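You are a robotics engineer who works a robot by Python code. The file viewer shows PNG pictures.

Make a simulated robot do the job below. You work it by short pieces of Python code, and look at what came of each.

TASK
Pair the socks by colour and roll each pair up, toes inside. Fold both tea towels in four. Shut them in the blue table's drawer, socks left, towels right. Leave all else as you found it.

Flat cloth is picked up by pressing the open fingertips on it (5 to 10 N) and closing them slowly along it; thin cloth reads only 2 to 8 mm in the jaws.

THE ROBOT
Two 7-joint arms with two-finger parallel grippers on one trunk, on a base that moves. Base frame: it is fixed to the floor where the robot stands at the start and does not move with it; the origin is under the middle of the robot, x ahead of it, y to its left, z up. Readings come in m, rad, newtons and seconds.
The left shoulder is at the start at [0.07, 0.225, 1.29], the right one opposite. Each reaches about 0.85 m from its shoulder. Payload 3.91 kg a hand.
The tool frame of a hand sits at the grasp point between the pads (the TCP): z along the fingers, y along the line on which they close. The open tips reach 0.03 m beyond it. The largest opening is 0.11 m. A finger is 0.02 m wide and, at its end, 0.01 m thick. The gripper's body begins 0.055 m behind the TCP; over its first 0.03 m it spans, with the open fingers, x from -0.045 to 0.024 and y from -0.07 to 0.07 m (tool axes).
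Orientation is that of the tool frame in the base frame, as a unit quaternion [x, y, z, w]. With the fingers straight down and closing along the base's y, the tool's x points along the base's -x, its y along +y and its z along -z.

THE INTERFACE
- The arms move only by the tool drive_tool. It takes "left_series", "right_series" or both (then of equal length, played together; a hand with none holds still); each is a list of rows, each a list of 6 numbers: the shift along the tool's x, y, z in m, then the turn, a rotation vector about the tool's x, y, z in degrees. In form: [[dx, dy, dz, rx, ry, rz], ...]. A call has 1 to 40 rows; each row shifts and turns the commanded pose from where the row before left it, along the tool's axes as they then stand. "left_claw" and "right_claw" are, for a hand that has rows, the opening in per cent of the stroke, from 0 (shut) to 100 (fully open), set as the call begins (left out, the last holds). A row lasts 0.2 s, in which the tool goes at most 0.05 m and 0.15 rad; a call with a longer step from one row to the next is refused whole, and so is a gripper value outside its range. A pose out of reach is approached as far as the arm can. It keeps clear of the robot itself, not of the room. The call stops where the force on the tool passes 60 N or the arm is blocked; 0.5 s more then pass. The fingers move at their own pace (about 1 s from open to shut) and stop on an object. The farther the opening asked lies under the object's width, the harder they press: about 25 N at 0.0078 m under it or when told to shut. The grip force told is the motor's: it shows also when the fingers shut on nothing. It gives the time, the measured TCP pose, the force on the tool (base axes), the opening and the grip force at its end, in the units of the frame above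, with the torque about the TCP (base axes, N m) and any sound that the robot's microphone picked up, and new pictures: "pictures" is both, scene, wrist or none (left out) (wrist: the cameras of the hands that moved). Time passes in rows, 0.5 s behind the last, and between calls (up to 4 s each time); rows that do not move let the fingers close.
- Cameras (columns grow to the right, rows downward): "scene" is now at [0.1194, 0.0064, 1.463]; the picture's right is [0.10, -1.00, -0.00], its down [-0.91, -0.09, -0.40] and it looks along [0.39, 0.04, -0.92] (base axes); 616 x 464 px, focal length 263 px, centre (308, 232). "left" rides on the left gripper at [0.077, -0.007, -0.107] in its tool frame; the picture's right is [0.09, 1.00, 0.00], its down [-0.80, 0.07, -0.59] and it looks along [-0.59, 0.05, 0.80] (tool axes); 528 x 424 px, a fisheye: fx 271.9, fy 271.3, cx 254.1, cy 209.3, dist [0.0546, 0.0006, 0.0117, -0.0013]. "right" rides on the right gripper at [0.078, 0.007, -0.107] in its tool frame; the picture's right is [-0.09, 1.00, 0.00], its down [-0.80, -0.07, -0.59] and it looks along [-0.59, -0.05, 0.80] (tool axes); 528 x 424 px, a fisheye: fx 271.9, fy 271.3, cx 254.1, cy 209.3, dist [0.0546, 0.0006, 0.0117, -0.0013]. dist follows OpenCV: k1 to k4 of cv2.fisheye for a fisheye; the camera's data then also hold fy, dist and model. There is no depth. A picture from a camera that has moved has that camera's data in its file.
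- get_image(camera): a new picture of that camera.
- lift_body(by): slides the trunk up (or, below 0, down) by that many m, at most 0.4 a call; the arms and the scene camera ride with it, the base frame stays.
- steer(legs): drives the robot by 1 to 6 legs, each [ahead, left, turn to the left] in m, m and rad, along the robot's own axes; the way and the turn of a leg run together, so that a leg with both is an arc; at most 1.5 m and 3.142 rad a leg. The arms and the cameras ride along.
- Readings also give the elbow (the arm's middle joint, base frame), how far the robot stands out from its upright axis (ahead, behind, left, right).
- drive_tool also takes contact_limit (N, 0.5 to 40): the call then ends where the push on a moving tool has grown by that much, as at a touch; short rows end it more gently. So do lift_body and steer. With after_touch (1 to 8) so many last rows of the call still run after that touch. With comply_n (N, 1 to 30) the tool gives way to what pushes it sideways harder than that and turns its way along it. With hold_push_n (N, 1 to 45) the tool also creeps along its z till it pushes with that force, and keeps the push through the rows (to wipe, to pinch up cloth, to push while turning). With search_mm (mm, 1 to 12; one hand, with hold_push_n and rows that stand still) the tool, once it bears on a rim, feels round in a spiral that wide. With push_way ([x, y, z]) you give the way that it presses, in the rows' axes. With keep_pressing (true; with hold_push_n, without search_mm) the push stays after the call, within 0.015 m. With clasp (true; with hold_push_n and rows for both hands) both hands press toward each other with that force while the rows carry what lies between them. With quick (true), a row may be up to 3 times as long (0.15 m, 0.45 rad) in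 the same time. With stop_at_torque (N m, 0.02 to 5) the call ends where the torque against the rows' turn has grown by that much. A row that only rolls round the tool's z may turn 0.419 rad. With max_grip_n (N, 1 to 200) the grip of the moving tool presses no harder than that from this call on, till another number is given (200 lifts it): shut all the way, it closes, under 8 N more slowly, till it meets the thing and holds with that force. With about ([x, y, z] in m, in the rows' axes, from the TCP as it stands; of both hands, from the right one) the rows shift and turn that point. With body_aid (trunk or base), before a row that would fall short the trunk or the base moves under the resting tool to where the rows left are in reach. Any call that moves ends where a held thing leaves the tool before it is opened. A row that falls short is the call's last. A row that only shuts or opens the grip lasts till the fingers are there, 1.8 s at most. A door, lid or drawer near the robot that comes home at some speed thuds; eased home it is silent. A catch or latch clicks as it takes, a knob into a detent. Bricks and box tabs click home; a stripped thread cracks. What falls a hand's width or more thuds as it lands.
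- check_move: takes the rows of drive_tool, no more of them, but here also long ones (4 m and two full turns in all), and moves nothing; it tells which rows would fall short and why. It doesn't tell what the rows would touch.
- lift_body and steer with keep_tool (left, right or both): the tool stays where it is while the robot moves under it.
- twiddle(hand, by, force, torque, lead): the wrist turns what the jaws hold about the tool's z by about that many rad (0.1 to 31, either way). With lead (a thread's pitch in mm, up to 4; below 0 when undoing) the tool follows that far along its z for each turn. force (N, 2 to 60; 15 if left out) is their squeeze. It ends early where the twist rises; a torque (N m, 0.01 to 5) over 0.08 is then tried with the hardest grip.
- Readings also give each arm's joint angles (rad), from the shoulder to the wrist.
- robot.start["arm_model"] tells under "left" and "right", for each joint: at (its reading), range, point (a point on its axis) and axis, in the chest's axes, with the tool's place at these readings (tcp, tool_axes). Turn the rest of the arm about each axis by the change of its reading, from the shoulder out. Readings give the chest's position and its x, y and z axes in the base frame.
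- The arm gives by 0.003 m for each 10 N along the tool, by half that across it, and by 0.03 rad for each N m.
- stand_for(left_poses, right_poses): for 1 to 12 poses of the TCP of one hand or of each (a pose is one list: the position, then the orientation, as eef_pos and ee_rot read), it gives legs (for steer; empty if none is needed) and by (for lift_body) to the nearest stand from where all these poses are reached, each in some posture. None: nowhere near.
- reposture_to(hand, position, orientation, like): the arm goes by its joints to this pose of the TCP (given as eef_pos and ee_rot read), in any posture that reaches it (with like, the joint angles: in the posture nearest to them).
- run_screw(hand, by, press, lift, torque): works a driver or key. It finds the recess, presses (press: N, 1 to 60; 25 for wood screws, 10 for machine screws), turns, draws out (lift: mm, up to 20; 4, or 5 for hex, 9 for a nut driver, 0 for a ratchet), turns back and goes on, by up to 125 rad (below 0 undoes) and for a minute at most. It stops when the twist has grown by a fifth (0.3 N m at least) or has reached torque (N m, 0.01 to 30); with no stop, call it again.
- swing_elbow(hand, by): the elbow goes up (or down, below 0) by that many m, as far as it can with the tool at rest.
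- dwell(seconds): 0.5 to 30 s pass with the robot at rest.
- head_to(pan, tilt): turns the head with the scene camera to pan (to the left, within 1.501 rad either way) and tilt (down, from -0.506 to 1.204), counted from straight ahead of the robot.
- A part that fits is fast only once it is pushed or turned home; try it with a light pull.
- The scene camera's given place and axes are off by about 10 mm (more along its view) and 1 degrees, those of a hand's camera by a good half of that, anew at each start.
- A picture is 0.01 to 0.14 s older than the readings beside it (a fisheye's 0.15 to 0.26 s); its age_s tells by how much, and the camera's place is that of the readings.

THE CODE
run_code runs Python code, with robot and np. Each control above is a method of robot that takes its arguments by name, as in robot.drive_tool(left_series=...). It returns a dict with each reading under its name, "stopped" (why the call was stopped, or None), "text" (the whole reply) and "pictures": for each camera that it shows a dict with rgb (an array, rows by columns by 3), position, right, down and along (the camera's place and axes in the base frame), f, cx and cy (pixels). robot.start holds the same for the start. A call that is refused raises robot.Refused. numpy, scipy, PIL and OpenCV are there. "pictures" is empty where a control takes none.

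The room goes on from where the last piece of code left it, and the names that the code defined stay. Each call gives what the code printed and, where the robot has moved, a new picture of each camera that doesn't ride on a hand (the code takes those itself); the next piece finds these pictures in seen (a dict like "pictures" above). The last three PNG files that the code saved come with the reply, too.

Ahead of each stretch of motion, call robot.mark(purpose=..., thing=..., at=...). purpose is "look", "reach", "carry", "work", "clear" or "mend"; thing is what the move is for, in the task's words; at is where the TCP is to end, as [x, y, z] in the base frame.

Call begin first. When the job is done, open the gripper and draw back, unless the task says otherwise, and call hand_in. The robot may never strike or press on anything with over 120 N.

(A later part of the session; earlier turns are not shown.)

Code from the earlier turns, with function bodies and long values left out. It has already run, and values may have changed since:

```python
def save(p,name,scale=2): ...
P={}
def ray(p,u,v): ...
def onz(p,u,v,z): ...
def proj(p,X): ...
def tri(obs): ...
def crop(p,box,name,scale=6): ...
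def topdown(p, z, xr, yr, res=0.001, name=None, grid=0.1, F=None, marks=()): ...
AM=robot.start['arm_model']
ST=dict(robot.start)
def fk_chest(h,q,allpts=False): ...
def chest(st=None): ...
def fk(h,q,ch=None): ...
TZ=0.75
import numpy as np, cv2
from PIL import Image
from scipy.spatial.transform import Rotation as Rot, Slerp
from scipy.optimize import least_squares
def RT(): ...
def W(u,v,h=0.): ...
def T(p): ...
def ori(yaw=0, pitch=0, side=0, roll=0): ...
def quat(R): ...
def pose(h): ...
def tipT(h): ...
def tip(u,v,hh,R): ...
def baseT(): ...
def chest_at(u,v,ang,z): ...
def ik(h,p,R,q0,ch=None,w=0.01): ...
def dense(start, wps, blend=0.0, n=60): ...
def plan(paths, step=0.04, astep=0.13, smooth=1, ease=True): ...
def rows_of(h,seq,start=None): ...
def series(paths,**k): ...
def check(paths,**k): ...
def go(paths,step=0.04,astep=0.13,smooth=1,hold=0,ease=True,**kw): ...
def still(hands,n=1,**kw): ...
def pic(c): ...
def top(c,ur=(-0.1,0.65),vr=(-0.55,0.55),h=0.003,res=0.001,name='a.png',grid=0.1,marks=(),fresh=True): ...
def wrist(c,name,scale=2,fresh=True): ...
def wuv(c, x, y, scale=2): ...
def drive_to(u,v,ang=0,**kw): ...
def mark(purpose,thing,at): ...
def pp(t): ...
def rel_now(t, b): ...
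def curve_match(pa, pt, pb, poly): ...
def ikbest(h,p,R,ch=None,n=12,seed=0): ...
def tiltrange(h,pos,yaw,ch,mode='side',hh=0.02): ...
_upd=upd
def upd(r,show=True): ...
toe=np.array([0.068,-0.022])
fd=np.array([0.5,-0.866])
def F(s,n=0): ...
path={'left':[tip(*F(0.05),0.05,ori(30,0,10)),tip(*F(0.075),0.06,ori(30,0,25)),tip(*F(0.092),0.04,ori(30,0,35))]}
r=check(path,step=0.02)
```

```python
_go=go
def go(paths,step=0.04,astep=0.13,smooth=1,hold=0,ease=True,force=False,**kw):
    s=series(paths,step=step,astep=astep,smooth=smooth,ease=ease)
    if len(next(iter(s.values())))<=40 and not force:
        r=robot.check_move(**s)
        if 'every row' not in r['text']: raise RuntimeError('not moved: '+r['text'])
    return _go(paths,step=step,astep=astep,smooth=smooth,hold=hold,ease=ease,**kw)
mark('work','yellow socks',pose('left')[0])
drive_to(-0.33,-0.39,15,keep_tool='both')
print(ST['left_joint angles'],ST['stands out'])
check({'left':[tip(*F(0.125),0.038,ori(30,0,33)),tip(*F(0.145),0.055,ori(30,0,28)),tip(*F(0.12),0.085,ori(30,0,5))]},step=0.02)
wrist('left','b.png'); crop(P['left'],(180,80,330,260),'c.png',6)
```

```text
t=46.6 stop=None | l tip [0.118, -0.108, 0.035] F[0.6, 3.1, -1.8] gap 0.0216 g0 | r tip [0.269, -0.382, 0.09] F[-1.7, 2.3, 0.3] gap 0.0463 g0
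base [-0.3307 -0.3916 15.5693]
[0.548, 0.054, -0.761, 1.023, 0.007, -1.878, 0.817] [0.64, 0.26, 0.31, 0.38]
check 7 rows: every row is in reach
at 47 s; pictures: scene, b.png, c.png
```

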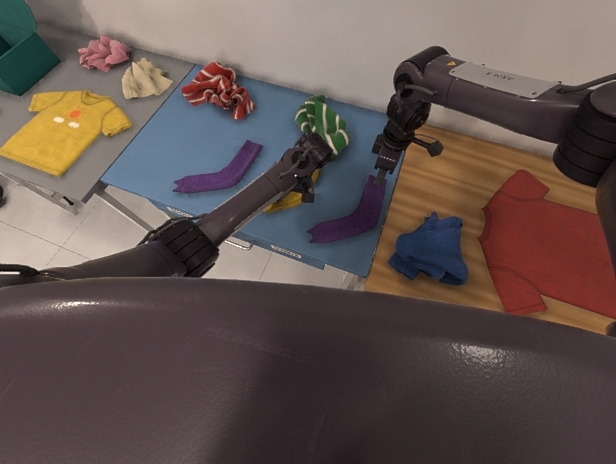

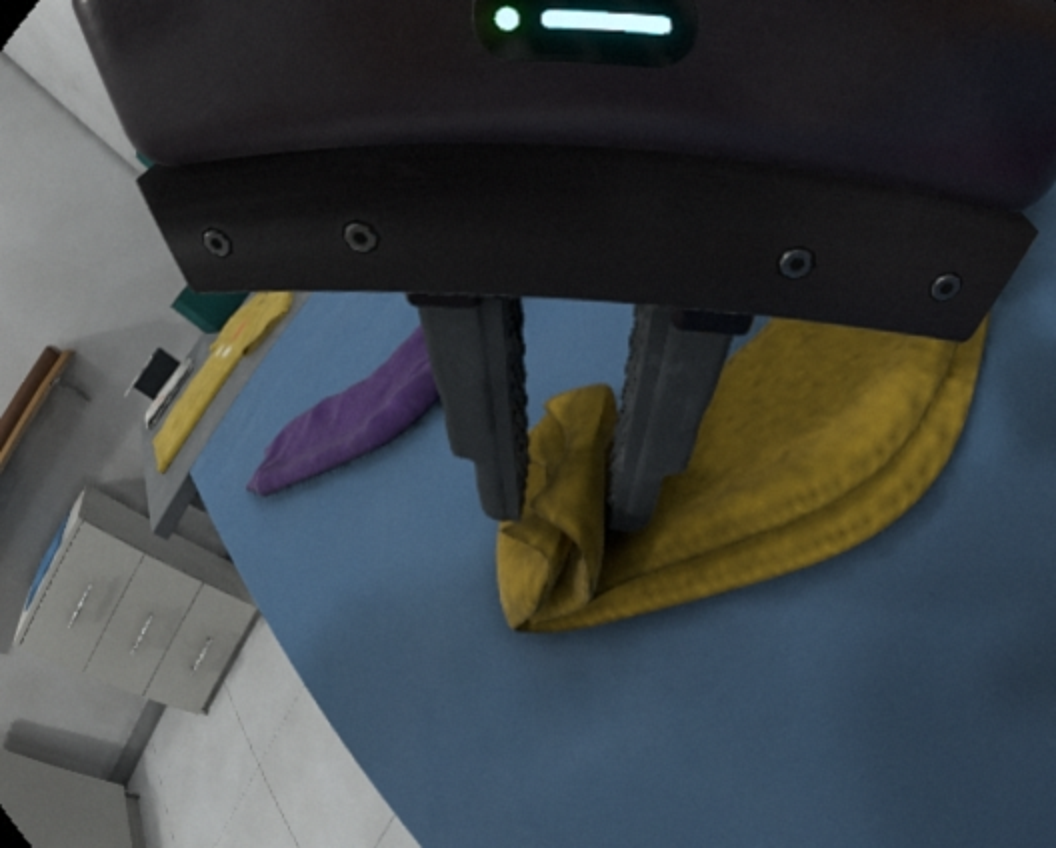

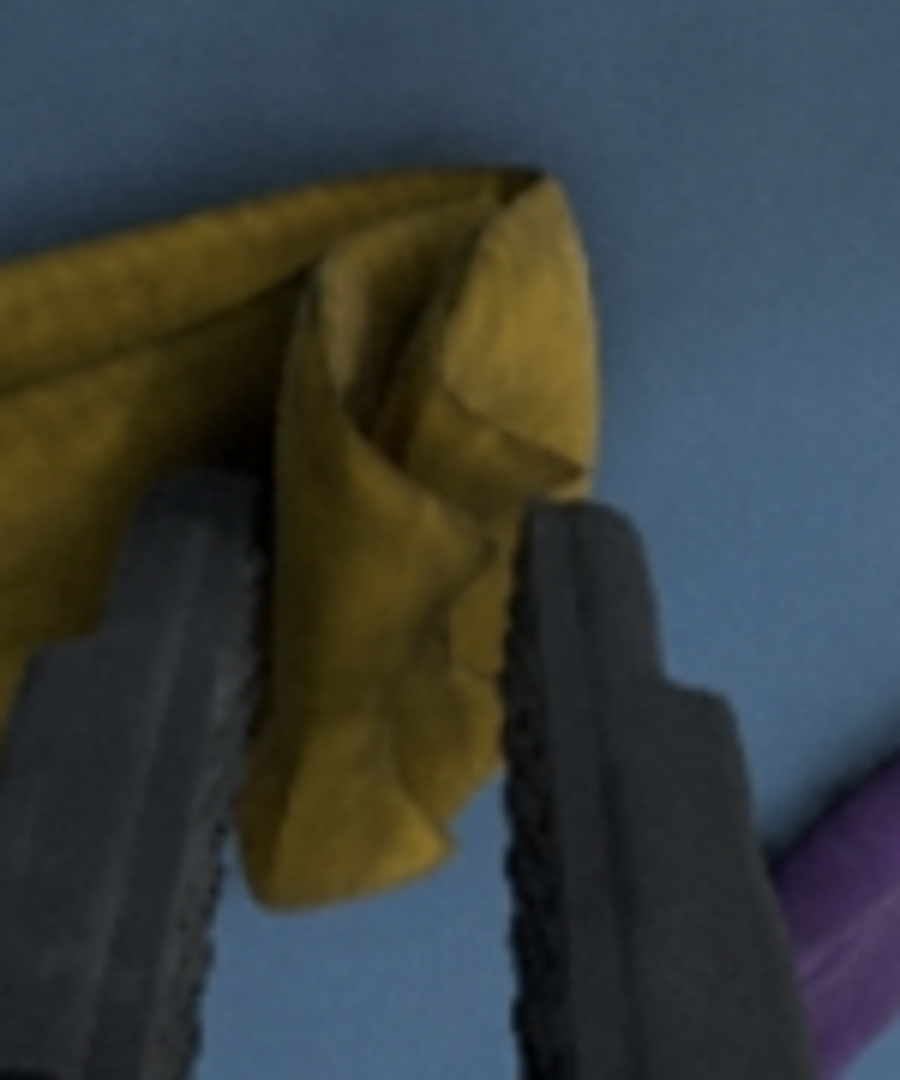

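```python
mark('work','yellow socks',tip(*F(0.12),0.085,ori(30,0,5))[0])
go({'left':[tip(*F(0.125),0.042,ori(30,0,33)),tip(*F(0.15),0.05,ori(30,0,28)),tip(*F(0.12),0.085,ori(30,0,5))]},step=0.02)
wrist('left','b.png'); top('scene',(0,0.4),(-0.35,0.1),res=0.0006,name='a.png',h=0.02,grid=0.05)
```

```text
t=49.0 stop=None | l tip [0.128, -0.126, 0.085] F[-0.9, 3.3, -0.7] gap 0.0216 g0 | r tip [0.269, -0.382, 0.09] F[-0.9, 1.8, 0.1] gap 0.0463 g0
at 49 s; pictures: scene, b.png, a.png
```

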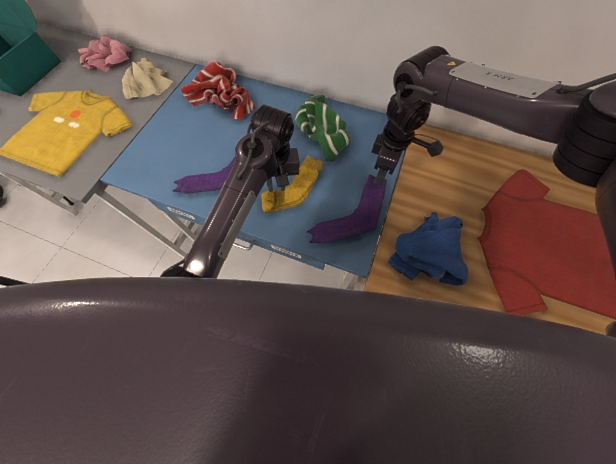

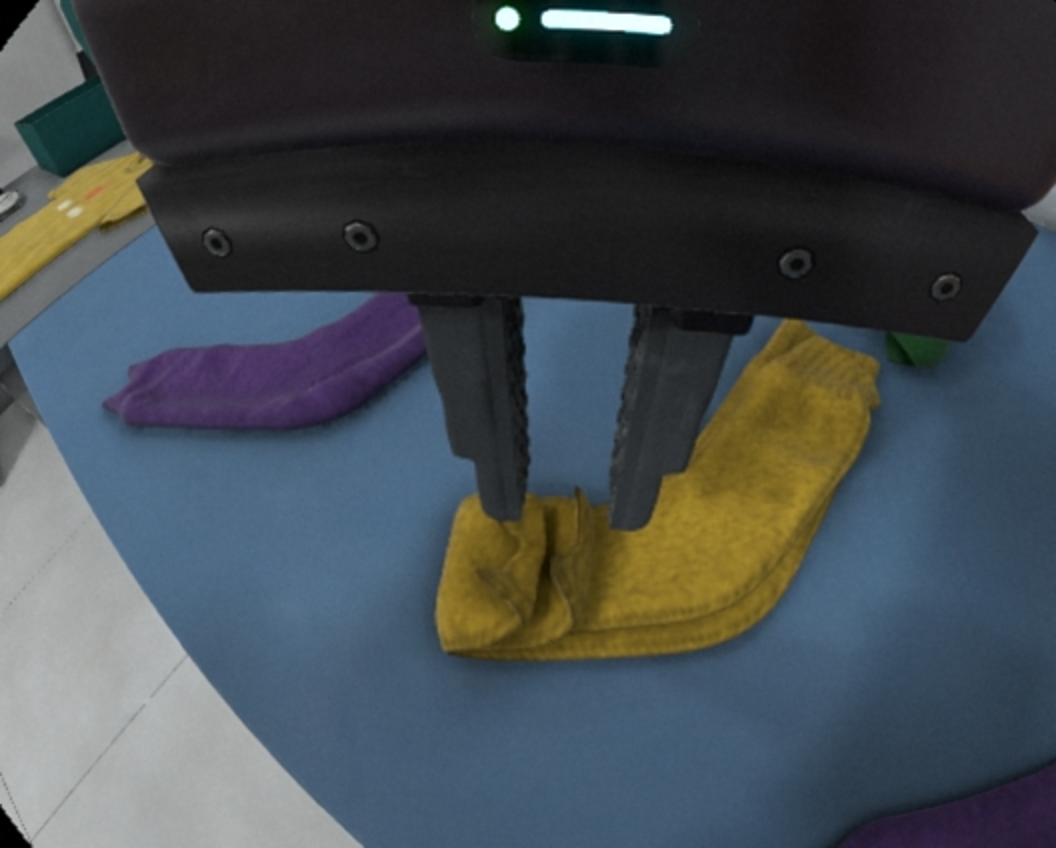

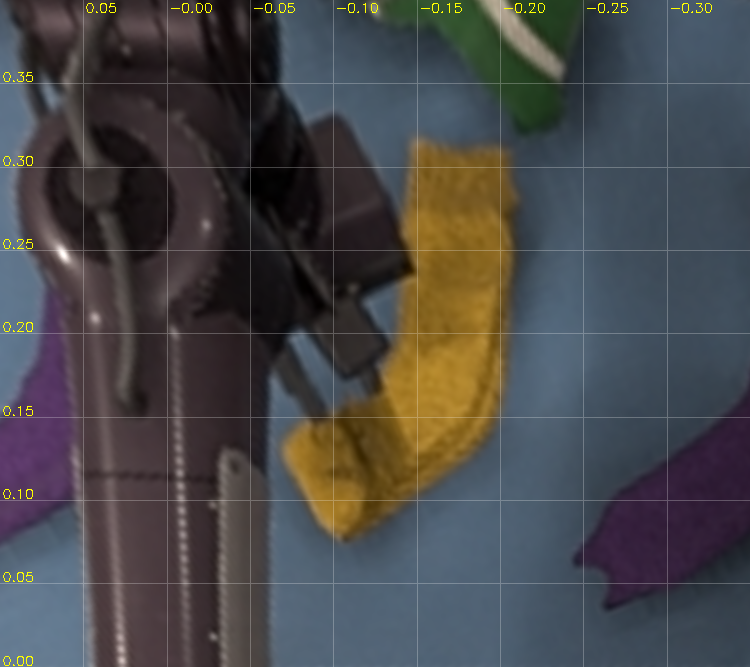

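```python
def sn(p,org=None,d=None):
    org=toe if org is None else org; d=fd if d is None else d
    q=np.asarray(p)[:2]-org; return np.array([q@d,q@np.array([-d[1],d[0]])])
L=P['left'];S=P['scene']
im=Image.fromarray(L['rgb'][::-1,::-1].copy()).crop((195,225,345,345)).resize((1050,840),Image.BICUBIC); im=Image.fromarray((255*(np.array(im)/255.)**0.7).astype(np.uint8)); im.save('b.png')
for nm,a,h in [('fold near',(443,645),0.018),('fold far',(460,500),0.02),('outer hook near',(532,615),0.035),('outer tip',(478,570),0.05),('inner hook near',(575,628),0.03),('inner tip',(552,560),0.05),('inner tip far',(578,488),0.045),('heel out',(745,630),0.014),('inner corner',(650,500),0.025)]:
    X=T(onz(L,*wuv('left',*a),TZ+h)); print(nm,X,sn(X))
```

```text
fold near [ 0.0799 -0.1052  0.018 ] [ 0.078  -0.0313]
fold far [ 0.1331 -0.0706  0.02  ] [0.0747 0.0321]
outer hook near [ 0.1062 -0.1309  0.035 ] [ 0.1134 -0.0213]
outer tip [ 0.106  -0.1102  0.05  ] [ 0.0954 -0.0112]
inner hook near [ 0.1117 -0.1452  0.03  ] [ 0.1285 -0.0238]
inner tip [ 0.123  -0.1292  0.05  ] [ 0.1203 -0.006 ]
inner tip far [ 0.1539 -0.1193  0.045 ] [0.1271 0.0257]
heel out [ 0.1486 -0.1991  0.014 ] [ 0.1937 -0.0187]
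inner corner [ 0.174  -0.1406  0.025 ] [0.1557 0.0325]
at 49 s; pictures: b.png
```

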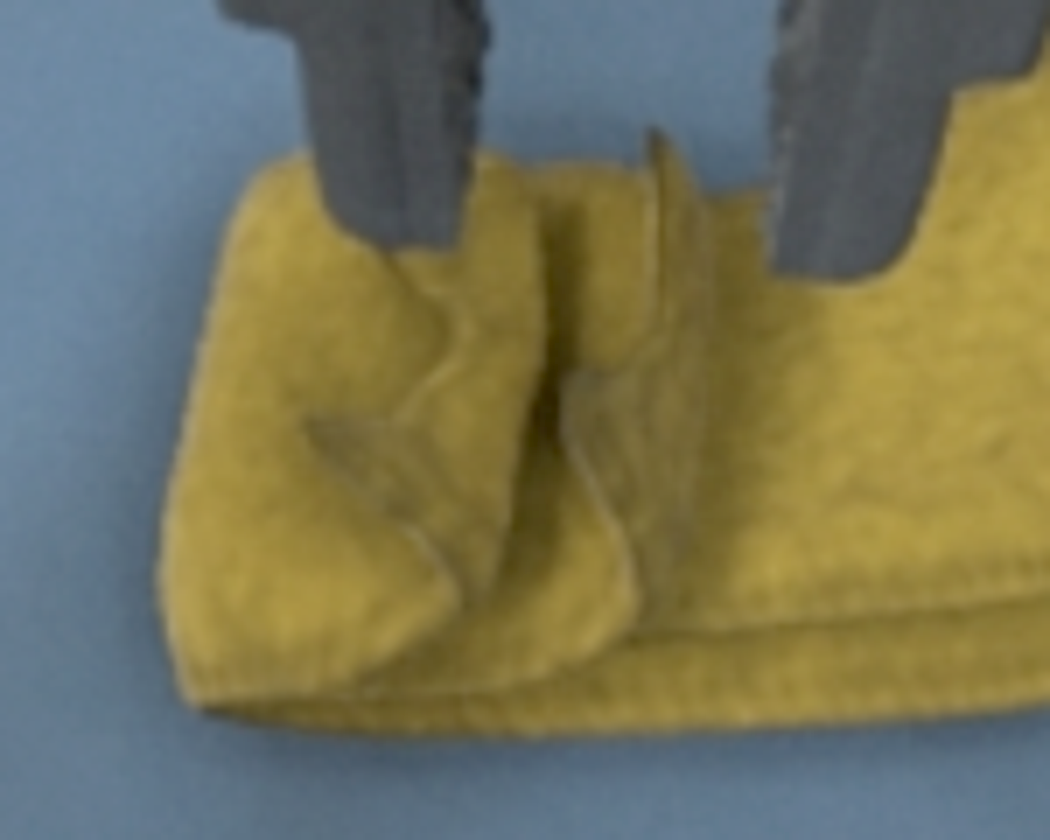

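```python
mark('work','yellow socks',tip(*F(0.093),0.017,ori(30,0,-10))[0])
go({'left':[tip(*F(0.058),0.07,ori(30,0,-10)),tip(*F(0.058),0.033,ori(30,0,-10)),tip(*F(0.088),0.028,ori(30,0,-10)),tip(*F(0.094),0.017,ori(30,0,-10))]},step=[0.03,0.02,0.012,0.01],left_claw=43,smooth=0)
wrist('left','b.png')
```

```text
Traceback (most recent call last):
  File "code25", line 3, in <module>
    go({'left':[tip(*F(0.058),0.07,ori(30,0,-10)),tip(*F(0.058),0.033,ori(30,0,-10)),tip(*F(0.088),0.028,ori(30,0,-10)),tip(*F(0.094),0.017,ori(30,0,-10))]},step=[0.03,0.02,0.012,0.01],left_claw=43,smooth=0)
    ~~^^^^^^^^^^^^^^^^^^^^^^^^^^^^^^^^^^^^^^^^^^^^^^^^^^^^^^^^^^^^^^^^^^^^^^^^^^^^^^^^^^^^^^^^^^^^^^^^^^^^^^^^^^^^^^^^^^^^^^^^^^^^^^^^^^^^^^^^^^^^^^^^^^^^^^^^^^^^^^^^^^^^^^^^^^^^^^^^^^^^^^^^^^^^^^^^^^^^^^^^^
  File "code22", line 7, in go
    if 'every row' not in r['text']: raise RuntimeError('not moved: '+r['text'])
                                     ^^^^^^^^^^^^^^^^^^^^^^^^^^^^^^^^^^^^^^^^^^^
RuntimeError: not moved: left hand would fall short: row 3 (row 3: the arm would meet the robot's body; short by 0.007 m and 0.017 rad; another posture of the arm reaches the last pose; with body_aid the robot looks for a place from which the rows are in reach)
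at 49 s; pictures: scene
```

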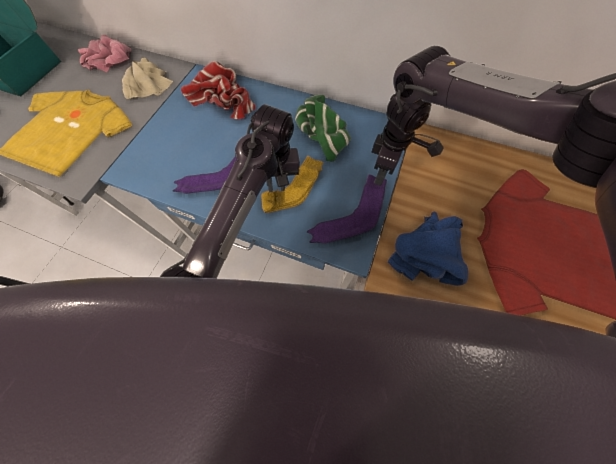

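```python
print(ST['left_joint angles'],ST['left_elbow'])
def p2(pt,sd=-10): return {'left':[tip(*F(0.058),0.06,ori(30,pt,sd)),tip(*F(0.058),0.033,ori(30,pt,sd)),tip(*F(0.088),0.028,ori(30,pt*0.5,sd)),tip(*F(0.094),0.017,ori(30,0,sd))]}
for pt in(0,4,8): check(p2(pt),step=[0.03,0.02,0.012,0.01],smooth=0)
def ik_elbow(h,p,R,ez,q0=None,ch=None):
    ch=ch or chest(); lo,hi=np.array(AM[h]['range']).T
    q0=np.clip(np.array(ST[h+'_joint angles']) if q0 is None else q0,lo+1e-3,hi-1e-3)
    def f(q):
        pp,RR,pts=fk_chest(h,q,True)
        return np.r_[ch[0]+ch[1]@pp-p,0.3*Rot.from_matrix(ch[1]@RR@R.T).as_rotvec(),0.3*((ch[0]+ch[1]@pts[3])[2]-ez)]
    s=least_squares(f,q0,bounds=(lo,hi)); return s.x,np.abs(f(s.x)).max()
for ez in(1.0,1.03,1.07,1.12,1.18):
    print(ez,ik_elbow('left',*tip(*F(0.058),0.06,ori(30,0,-10)),ez),ik_elbow('left',*tip(*F(0.15),0.04,ori(30,0,38)),ez+0.05))
```

```text
[0.276, -0.003, -0.281, 1.504, -0.014, -1.812, 0.538] [0.309, -0.151, 1.005]
check 9 rows: left hand would fall short: row 3 (row 3: the arm would meet the robot's body; short by 0.01 m and 0.035 rad; another posture of the arm reaches the last pose; with body_aid the robot looks for a place from which the rows are in reach)
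check 9 rows: every row is in reach
check 9 rows: every row is in reach
1.0 (array([ 0.2164, -0.0622, -0.0885,  1.5001,  0.9468, -1.7217, -0.5845]), np.float64(5.570400807286546e-10)) (array([ 0.6837, -0.1211, -0.8266,  0.7325,  0.043 , -1.8473,  0.8403]), np.float64(0.00509949303993904))
1.03 (array([ 0.3282,  0.0076, -0.2237,  1.3568,  1.4661, -1.8068, -0.9865]), np.float64(0.005910032089767992)) (array([ 0.7339, -0.2072, -0.9704,  0.5554,  0.6475, -1.8133,  0.3223]), np.float64(4.545657183996354e-11))
1.07 (array([ 0.3355,  0.0059, -0.222 ,  1.3461,  1.4661, -1.8072, -0.9888]), np.float64(0.017652056599832287)) (array([ 0.8345, -0.4014, -0.8422,  0.179 ,  0.9435, -1.6207,  0.0306]), np.float64(0.0011279447801291198))
1.12 (array([ 0.3453,  0.0028, -0.2189,  1.3317,  1.4661, -1.8067, -0.9925]), np.float64(0.032301388573615995)) (array([ 0.8452, -0.4014, -0.8295,  0.168 ,  0.8955, -1.618 ,  0.0699]), np.float64(0.015426648630083983))
1.18 (array([ 0.3581, -0.0028, -0.2125,  1.3122,  1.4661, -1.8038, -0.9991]), np.float64(0.049827187424430194)) (array([ 0.8622, -0.4014, -0.8094,  0.1492,  0.811 , -1.6124,  0.141 ]), np.float64(0.032294735921533646))
at 49 s; pictures: scene
```

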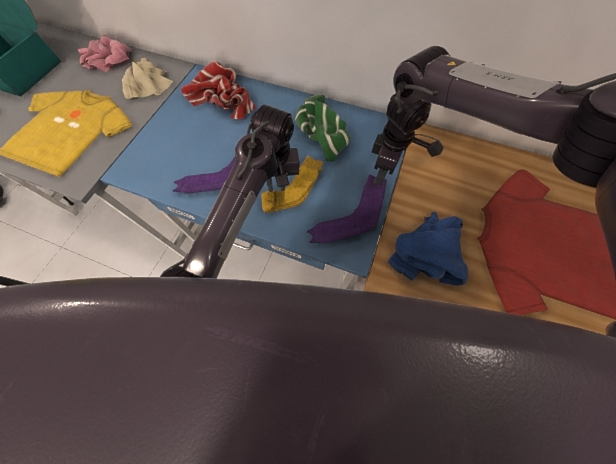

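```python
mark('work','yellow socks',tip(*F(0.094),0.017,ori(30,0,-10))[0])
go(p2(5),step=[0.03,0.02,0.012,0.01],left_claw=43,smooth=0)
wrist('left','b.png')
```

```text
t=51.2 stop=None | l tip [0.115, -0.104, 0.017] F[0.4, 1.5, 0.6] gap 0.0476 g0 | r tip [0.269, -0.382, 0.09] F[-1.7, 1.5, -0.6] gap 0.0463 g0
at 51 s; pictures: scene, b.png
```

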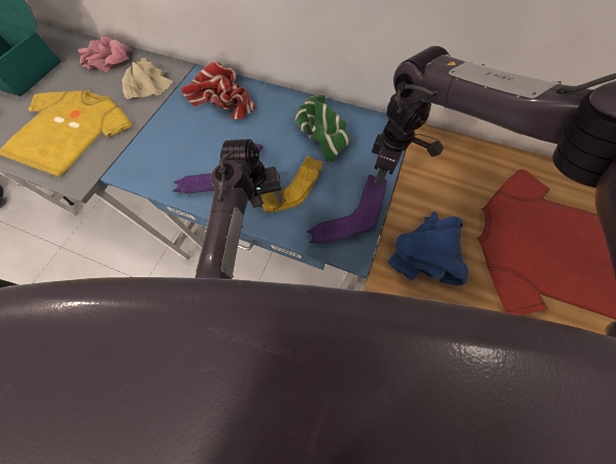

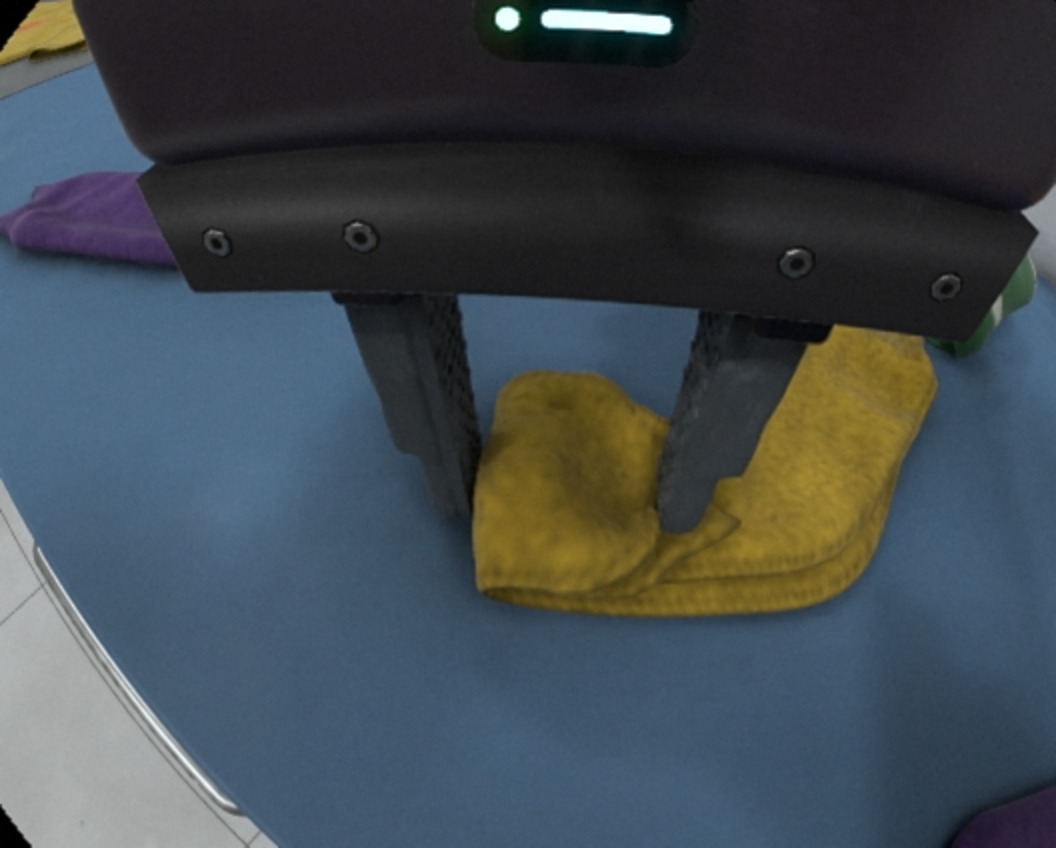

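```python
def ftip(xy,hh,Rm,gap):
    # pose with the inner corner of the front (-y) fingertip at xy, hh
    return (W(xy[0],xy[1],hh)+Rm[:,1]*gap/2-Rm[:,2]*0.03,Rm)
go({'left':[ftip(F(0.118),0.018,ori(30,0,2),0.03)]},left_claw=27,step=0.008)
go({'left':[ftip(F(0.118),0.017,ori(30,0,12),0.012)]},left_claw=0,max_grip_n=12,step=0.008,hold=3)
wrist('left','b.png')
```

```text
t=52.2 stop=None | l tip [0.12, -0.111, 0.019] F[0.1, 2.2, -2.0] gap 0.0294 g1 | r tip [0.269, -0.382, 0.09] F[-1.8, 1.5, -0.5] gap 0.0463 g0
t=53.8 stop=None | l tip [0.124, -0.119, 0.019] F[-0.8, 2.9, 0.2] gap 0.0094 g10 | r tip [0.269, -0.382, 0.09] F[-1.4, 1.7, -0.1] gap 0.0463 g0
    {'left_mean force': [-2.22, 2.02, 0.27], 'right_mean force': [-1.94, 1.08, -0.08]}
at 54 s; pictures: scene, b.png
```

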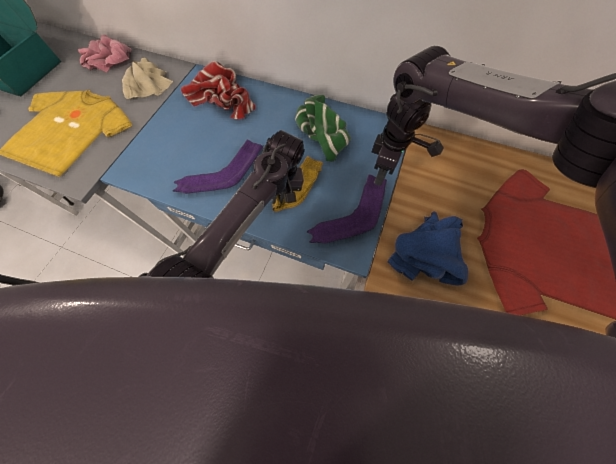

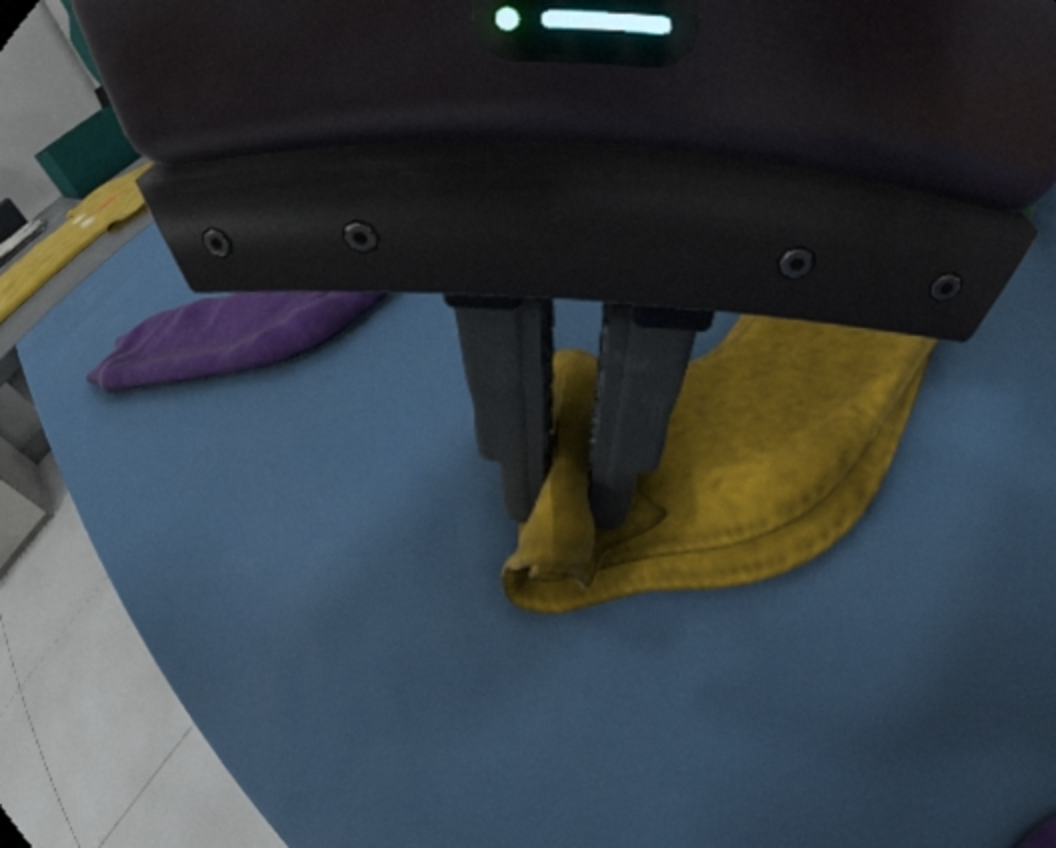

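```python
path={'left':[tip(*F(0.125),0.055,ori(30,0,25)),tip(*F(0.140),0.055,ori(30,0,38)),tip(*F(0.150),0.034,ori(30,0,40))]}
mark('work','yellow socks',path['left'][-1][0])
go(path,step=0.018)
wrist('left','b.png')
```

```text
t=56.1 stop=None | l tip [0.143, -0.152, 0.032] F[-0.3, 1.4, -1.2] gap 0.0086 g15 | r tip [0.269, -0.382, 0.09] F[-0.9, 1.0, -0.1] gap 0.0463 g0
at 57 s; pictures: scene, b.png
```

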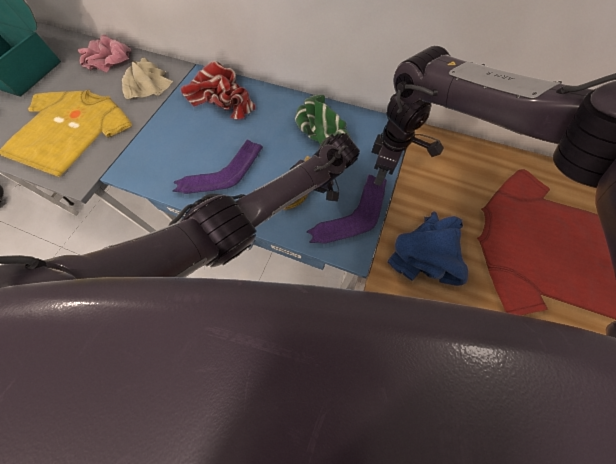

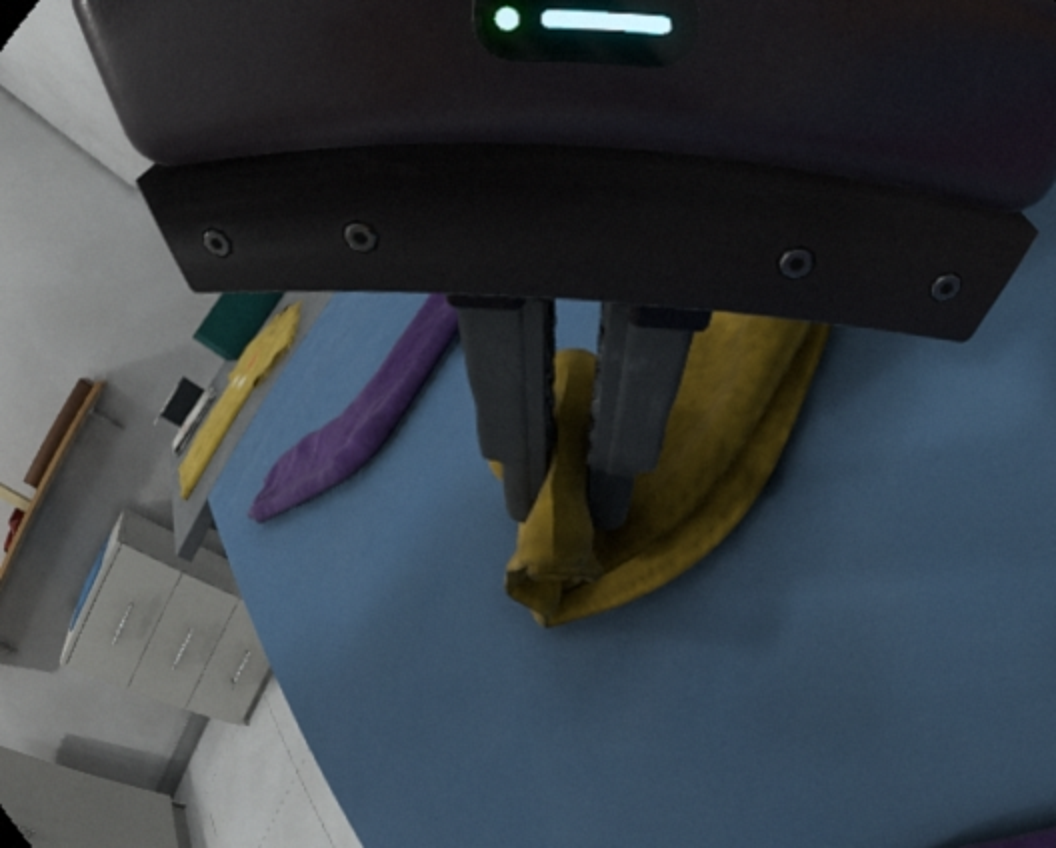

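```python
mark('work','yellow socks',tip(*F(0.16),0.09,ori(45,5,5))[0])
still(['left'],1,left_claw=22,max_grip_n=200)
go({'left':[tip(*F(0.175),0.048,ori(30,0,36)),tip(*F(0.195),0.065,ori(32,0,28)),tip(*F(0.165),0.095,ori(45,5,5))]},step=0.02)
wrist('left','b.png'); top('scene',(0,0.4),(-0.35,0.1),res=0.0006,name='a.png',h=0.02,grid=0.05)
```

```text
t=63.2 stop=None | l tip [0.143, -0.152, 0.033] F[-0.0, 1.6, -1.7] gap 0.0247 g0 | r tip [0.269, -0.382, 0.09] F[-0.9, 1.1, -0.1] gap 0.0463 g0
    {'left_mean force': [-0.91, 1.31, -1.31], 'right_mean force': [-1.16, 0.63, -0.07]}
t=65.4 stop=None | l tip [0.15, -0.165, 0.095] F[-0.5, 2.0, -0.3] gap 0.0247 g0 | r tip [0.269, -0.382, 0.09] F[-0.7, 1.7, 0.5] gap 0.0463 g0
at 65 s; pictures: scene, b.png, a.png
```

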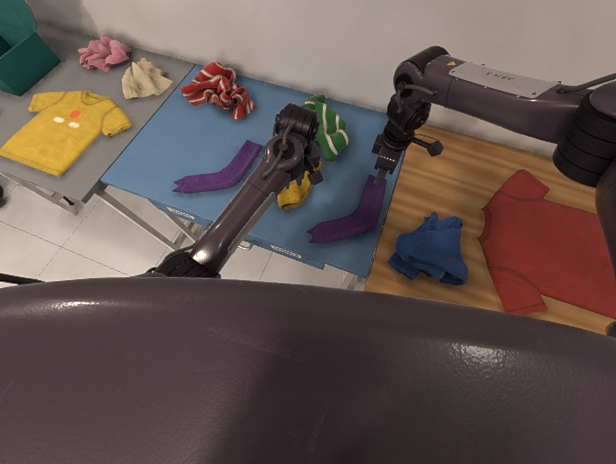

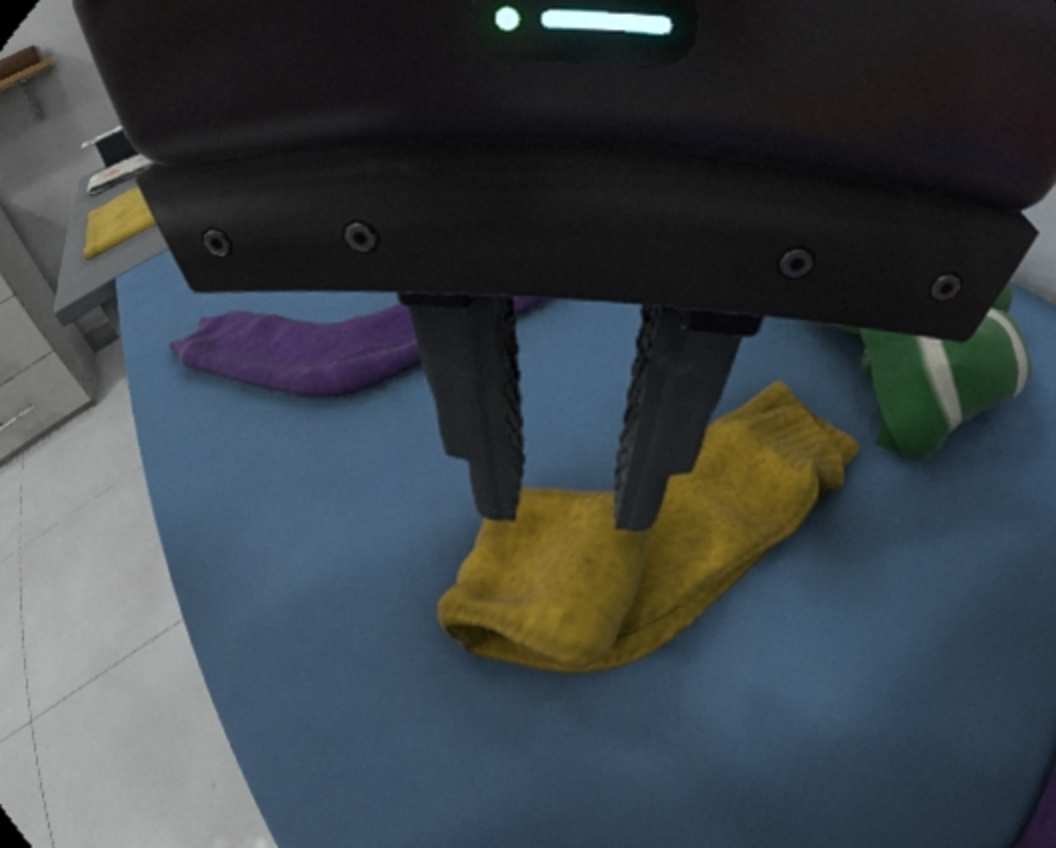

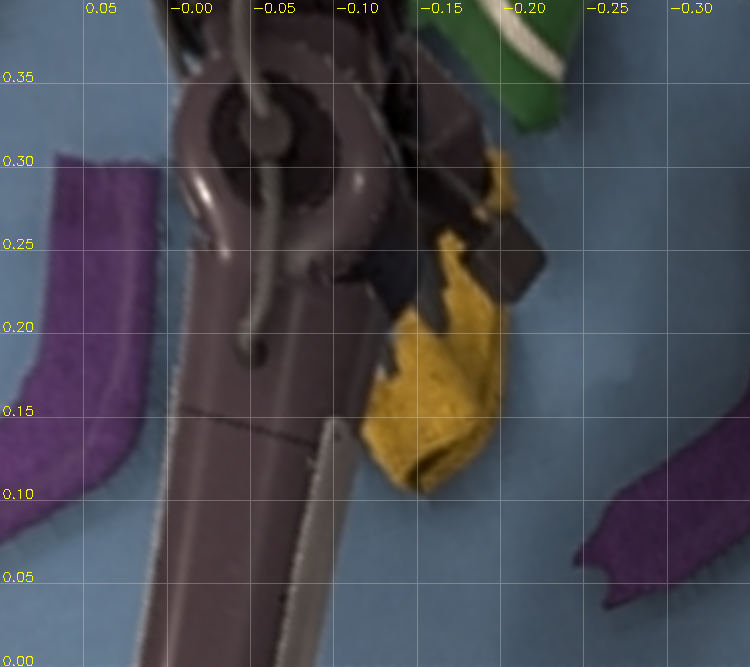

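```python
L=P['left']
top('left',(0.08,0.33),(-0.27,-0.05),h=0.03,res=0.0003,name='a.png',grid=0.025,fresh=False)
for nm,a,h in [('rear near',(440,612),0.035),('rear far',(487,520),0.03),('front near',(612,650),0.03),('front far',(648,530),0.035),('bottom near',(472,653),0.013),('heel',(590,671),0.012),('leg out',(780,543),0.014),('cuff1',(778,382),0.022),('cuff2',(858,447),0.02)]:
    X=T(onz(L,*wuv('left',*a),TZ+h)); print(nm,X,sn(X))
print(tiltrange('left',(0.19,-0.19),58,chest(),hh=0.035))
print(tiltrange('right',(0.19,-0.19),58,chest(),hh=0.035))
```

```text
rear near [ 0.1086 -0.1447  0.035 ] [ 0.1266 -0.0262]
rear far [ 0.148  -0.1199  0.03  ] [0.1247 0.0203]
front near [ 0.1484 -0.1965  0.03  ] [ 0.1913 -0.0177]
front far [ 0.1919 -0.1711  0.035 ] [0.1911 0.0328]
bottom near [ 0.1096 -0.157   0.013 ] [ 0.1377 -0.0314]
heel [ 0.1406 -0.193   0.012 ] [ 0.1844 -0.0227]
leg out [ 0.2397 -0.2097  0.014 ] [0.2484 0.0548]
cuff1 [ 0.3174 -0.1524  0.022 ] [0.2376 0.1508]
cuff2 [ 0.3111 -0.2084  0.02  ] [0.283  0.1174]
-50:0.77 -40:0.74 -25:0.52 0:0.29 25:-- 40:-- 50:--
-50:-- -40:0.00 -25:0.10 0:0.12 25:0.04 40:-- 50:--
at 65 s; pictures: a.png
```

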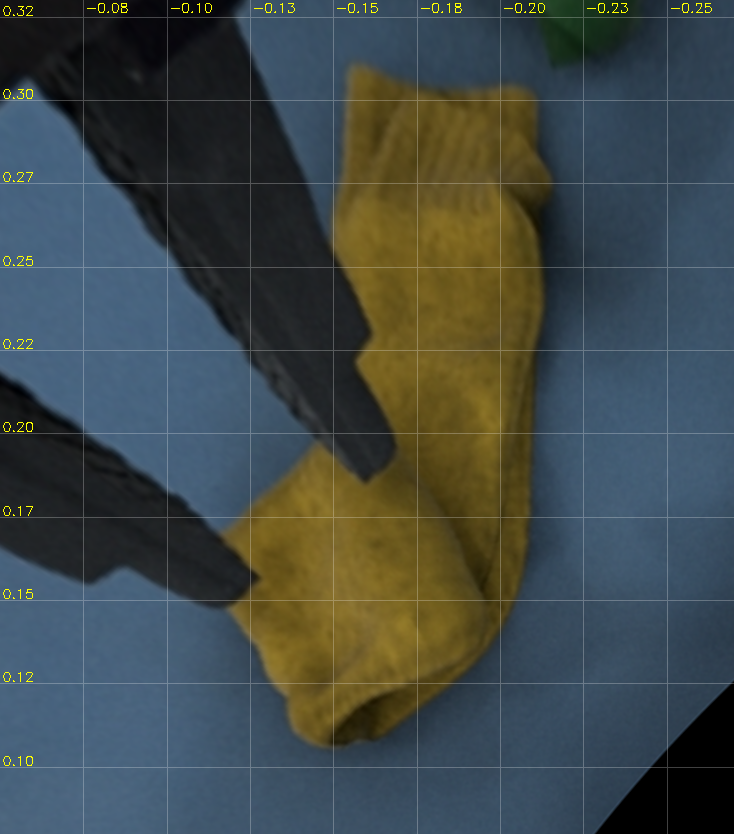

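```python
for pos,yaw in [((0.15,-0.09),55),((0.19,-0.12),55),((0.14,-0.07),50),((0.13,-0.1),65),((0.17,-0.12),65)]:
    for z in (1.29,1.24):
        b=baseT(); print(pos,yaw,z,tiltrange('left',pos,yaw,chest_at(*b,z),hh=0.035))
```

```text
(0.15, -0.09) 55 1.29 -50:0.71 -40:0.61 -25:0.40 0:0.35 25:0.25 40:-- 50:--
(0.15, -0.09) 55 1.24 -50:0.65 -40:0.52 -25:0.26 0:0.26 25:0.08 40:0.14 50:--
(0.19, -0.12) 55 1.29 -50:0.72 -40:0.63 -25:0.47 0:0.38 25:0.12 40:-- 50:--
(0.19, -0.12) 55 1.24 -50:0.65 -40:0.52 -25:0.29 0:0.31 25:0.22 40:-- 50:--
(0.14, -0.07) 50 1.29 -50:0.62 -40:0.54 -25:0.36 0:0.37 25:0.23 40:0.13 50:--
(0.14, -0.07) 50 1.24 -50:0.58 -40:0.46 -25:0.39 0:0.26 25:0.07 40:0.05 50:--
(0.13, -0.1) 65 1.29 -50:0.88 -40:0.75 -25:0.47 0:0.36 25:0.17 40:-- 50:--
(0.13, -0.1) 65 1.24 -50:0.78 -40:0.65 -25:0.30 0:0.24 25:0.01 40:0.02 50:--
(0.17, -0.12) 65 1.29 -50:0.86 -40:0.76 -25:0.51 0:0.35 25:0.25 40:-- 50:--
(0.17, -0.12) 65 1.24 -50:0.81 -40:0.64 -25:0.32 0:0.29 25:0.12 40:-- 50:--
at 65 s; pictures: none, as the robot has not moved
```

```python
mark('work','yellow socks',ftip(F(0.172,0.003),0.021,ori(32,0,-10),0.054)[0])
go({'left':[ftip(F(0.168,0.003),0.06,ori(33,3,-10),0.054),ftip(F(0.172,0.003),0.021,ori(32,0,-10),0.054)]},left_claw=49,step=[0.03,0.015])
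wrist('left','a.png')
go({'left':[ftip(F(0.172,0.003),0.020,ori(32,0,3),0.034)]},left_claw=31,step=0.008)
go({'left':[ftip(F(0.172,0.003),0.019,ori(32,0,13),0.016)]},left_claw=0,max_grip_n=12,step=0.008,hold=3)
wrist('left','b.png')
```

```text
t=68.2 stop=None | l tip [0.143, -0.147, 0.017] F[-0.3, 1.7, 0.8] gap 0.0536 g0 | r tip [0.269, -0.382, 0.09] F[0.3, 1.9, 0.8] gap 0.0463 g0
t=69.2 stop=None | l tip [0.147, -0.155, 0.02] F[0.9, 1.8, -0.6] gap 0.0320 g1 | r tip [0.269, -0.382, 0.09] F[0.3, 1.9, 0.8] gap 0.0463 g0
t=70.8 stop=None | l tip [0.152, -0.163, 0.021] F[1.8, 3.6, -0.6] gap 0.0117 g10 | r tip [0.269, -0.382, 0.09] F[0.8, 1.8, -0.8] gap 0.0463 g0
    {'left_mean force': [0.62, 3.88, -0.04], 'right_mean force': [0.1, 2.01, -0.86]}
at 71 s; pictures: scene, a.png, b.png
```

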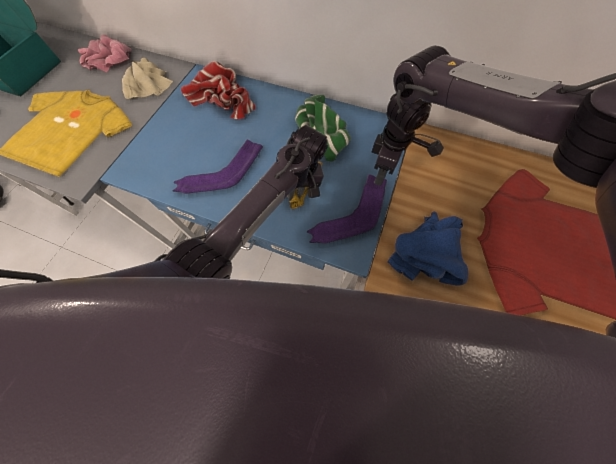

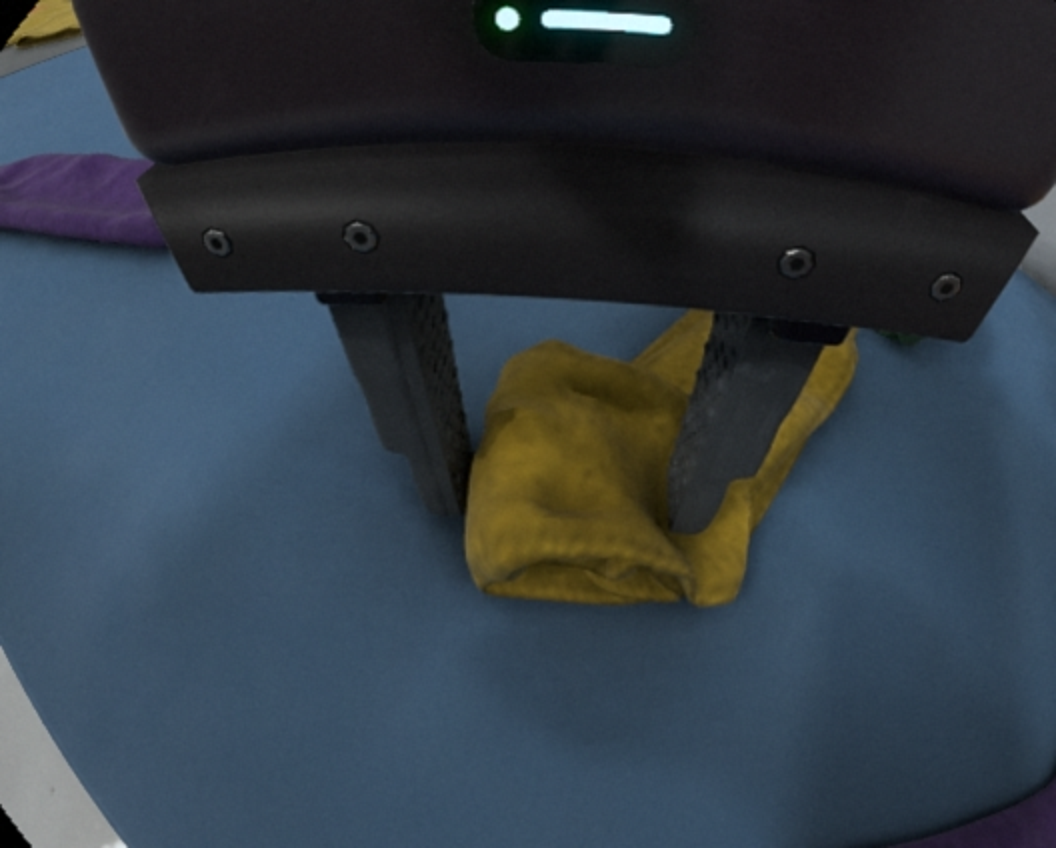

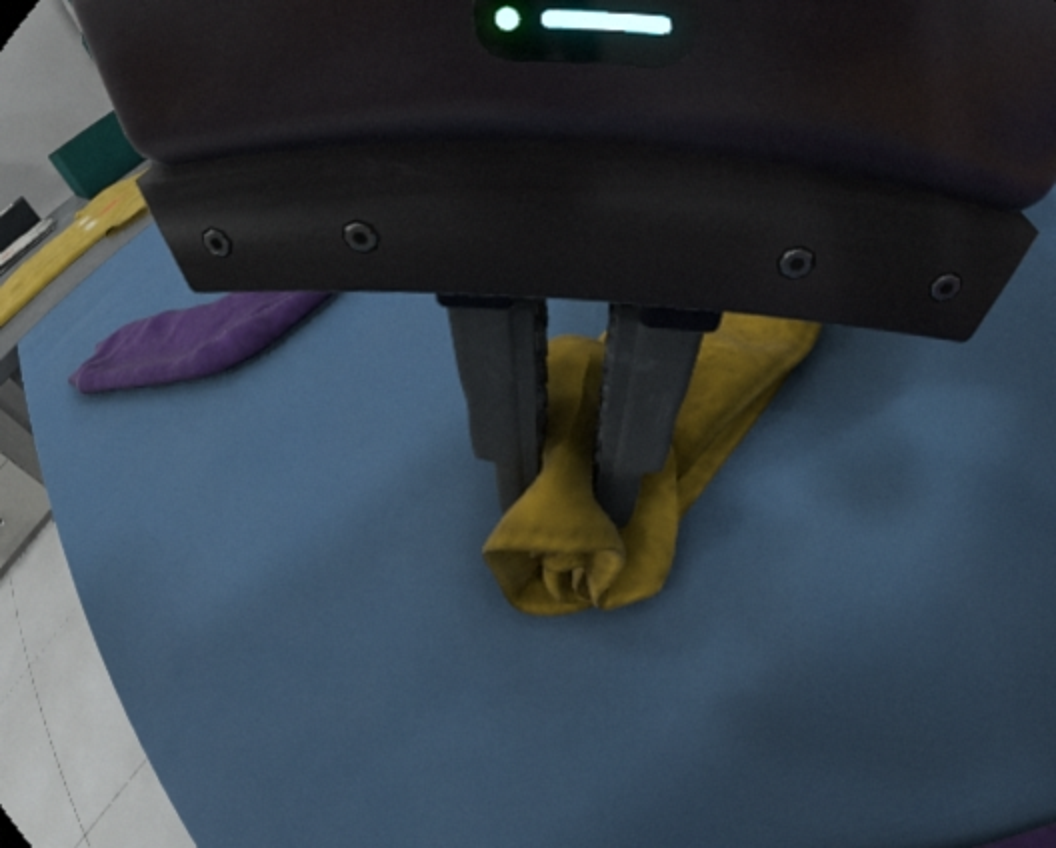

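```python
path={'left':[tip(0.148,-0.15,0.05,ori(38,0,15)),tip(0.135,-0.065,0.058,ori(52,0,22))]}
mark('work','yellow socks',path['left'][-1][0])
go(path,step=0.022)
wrist('left','b.png'); top('scene',(0,0.4),(-0.35,0.1),res=0.0006,name='a.png',h=0.02,grid=0.05)
top('left',(0.05,0.33),(-0.27,0.0),h=0.02,res=0.0004,name='c.png',grid=0.05,fresh=False)
```

```text
t=73.0 stop=None | l tip [0.136, -0.065, 0.058] F[1.3, 1.0, -3.1] gap 0.0114 g10 | r tip [0.269, -0.382, 0.09] F[0.8, 1.6, -1.6] gap 0.0463 g0
at 73 s; pictures: scene, b.png, a.png, c.png
```

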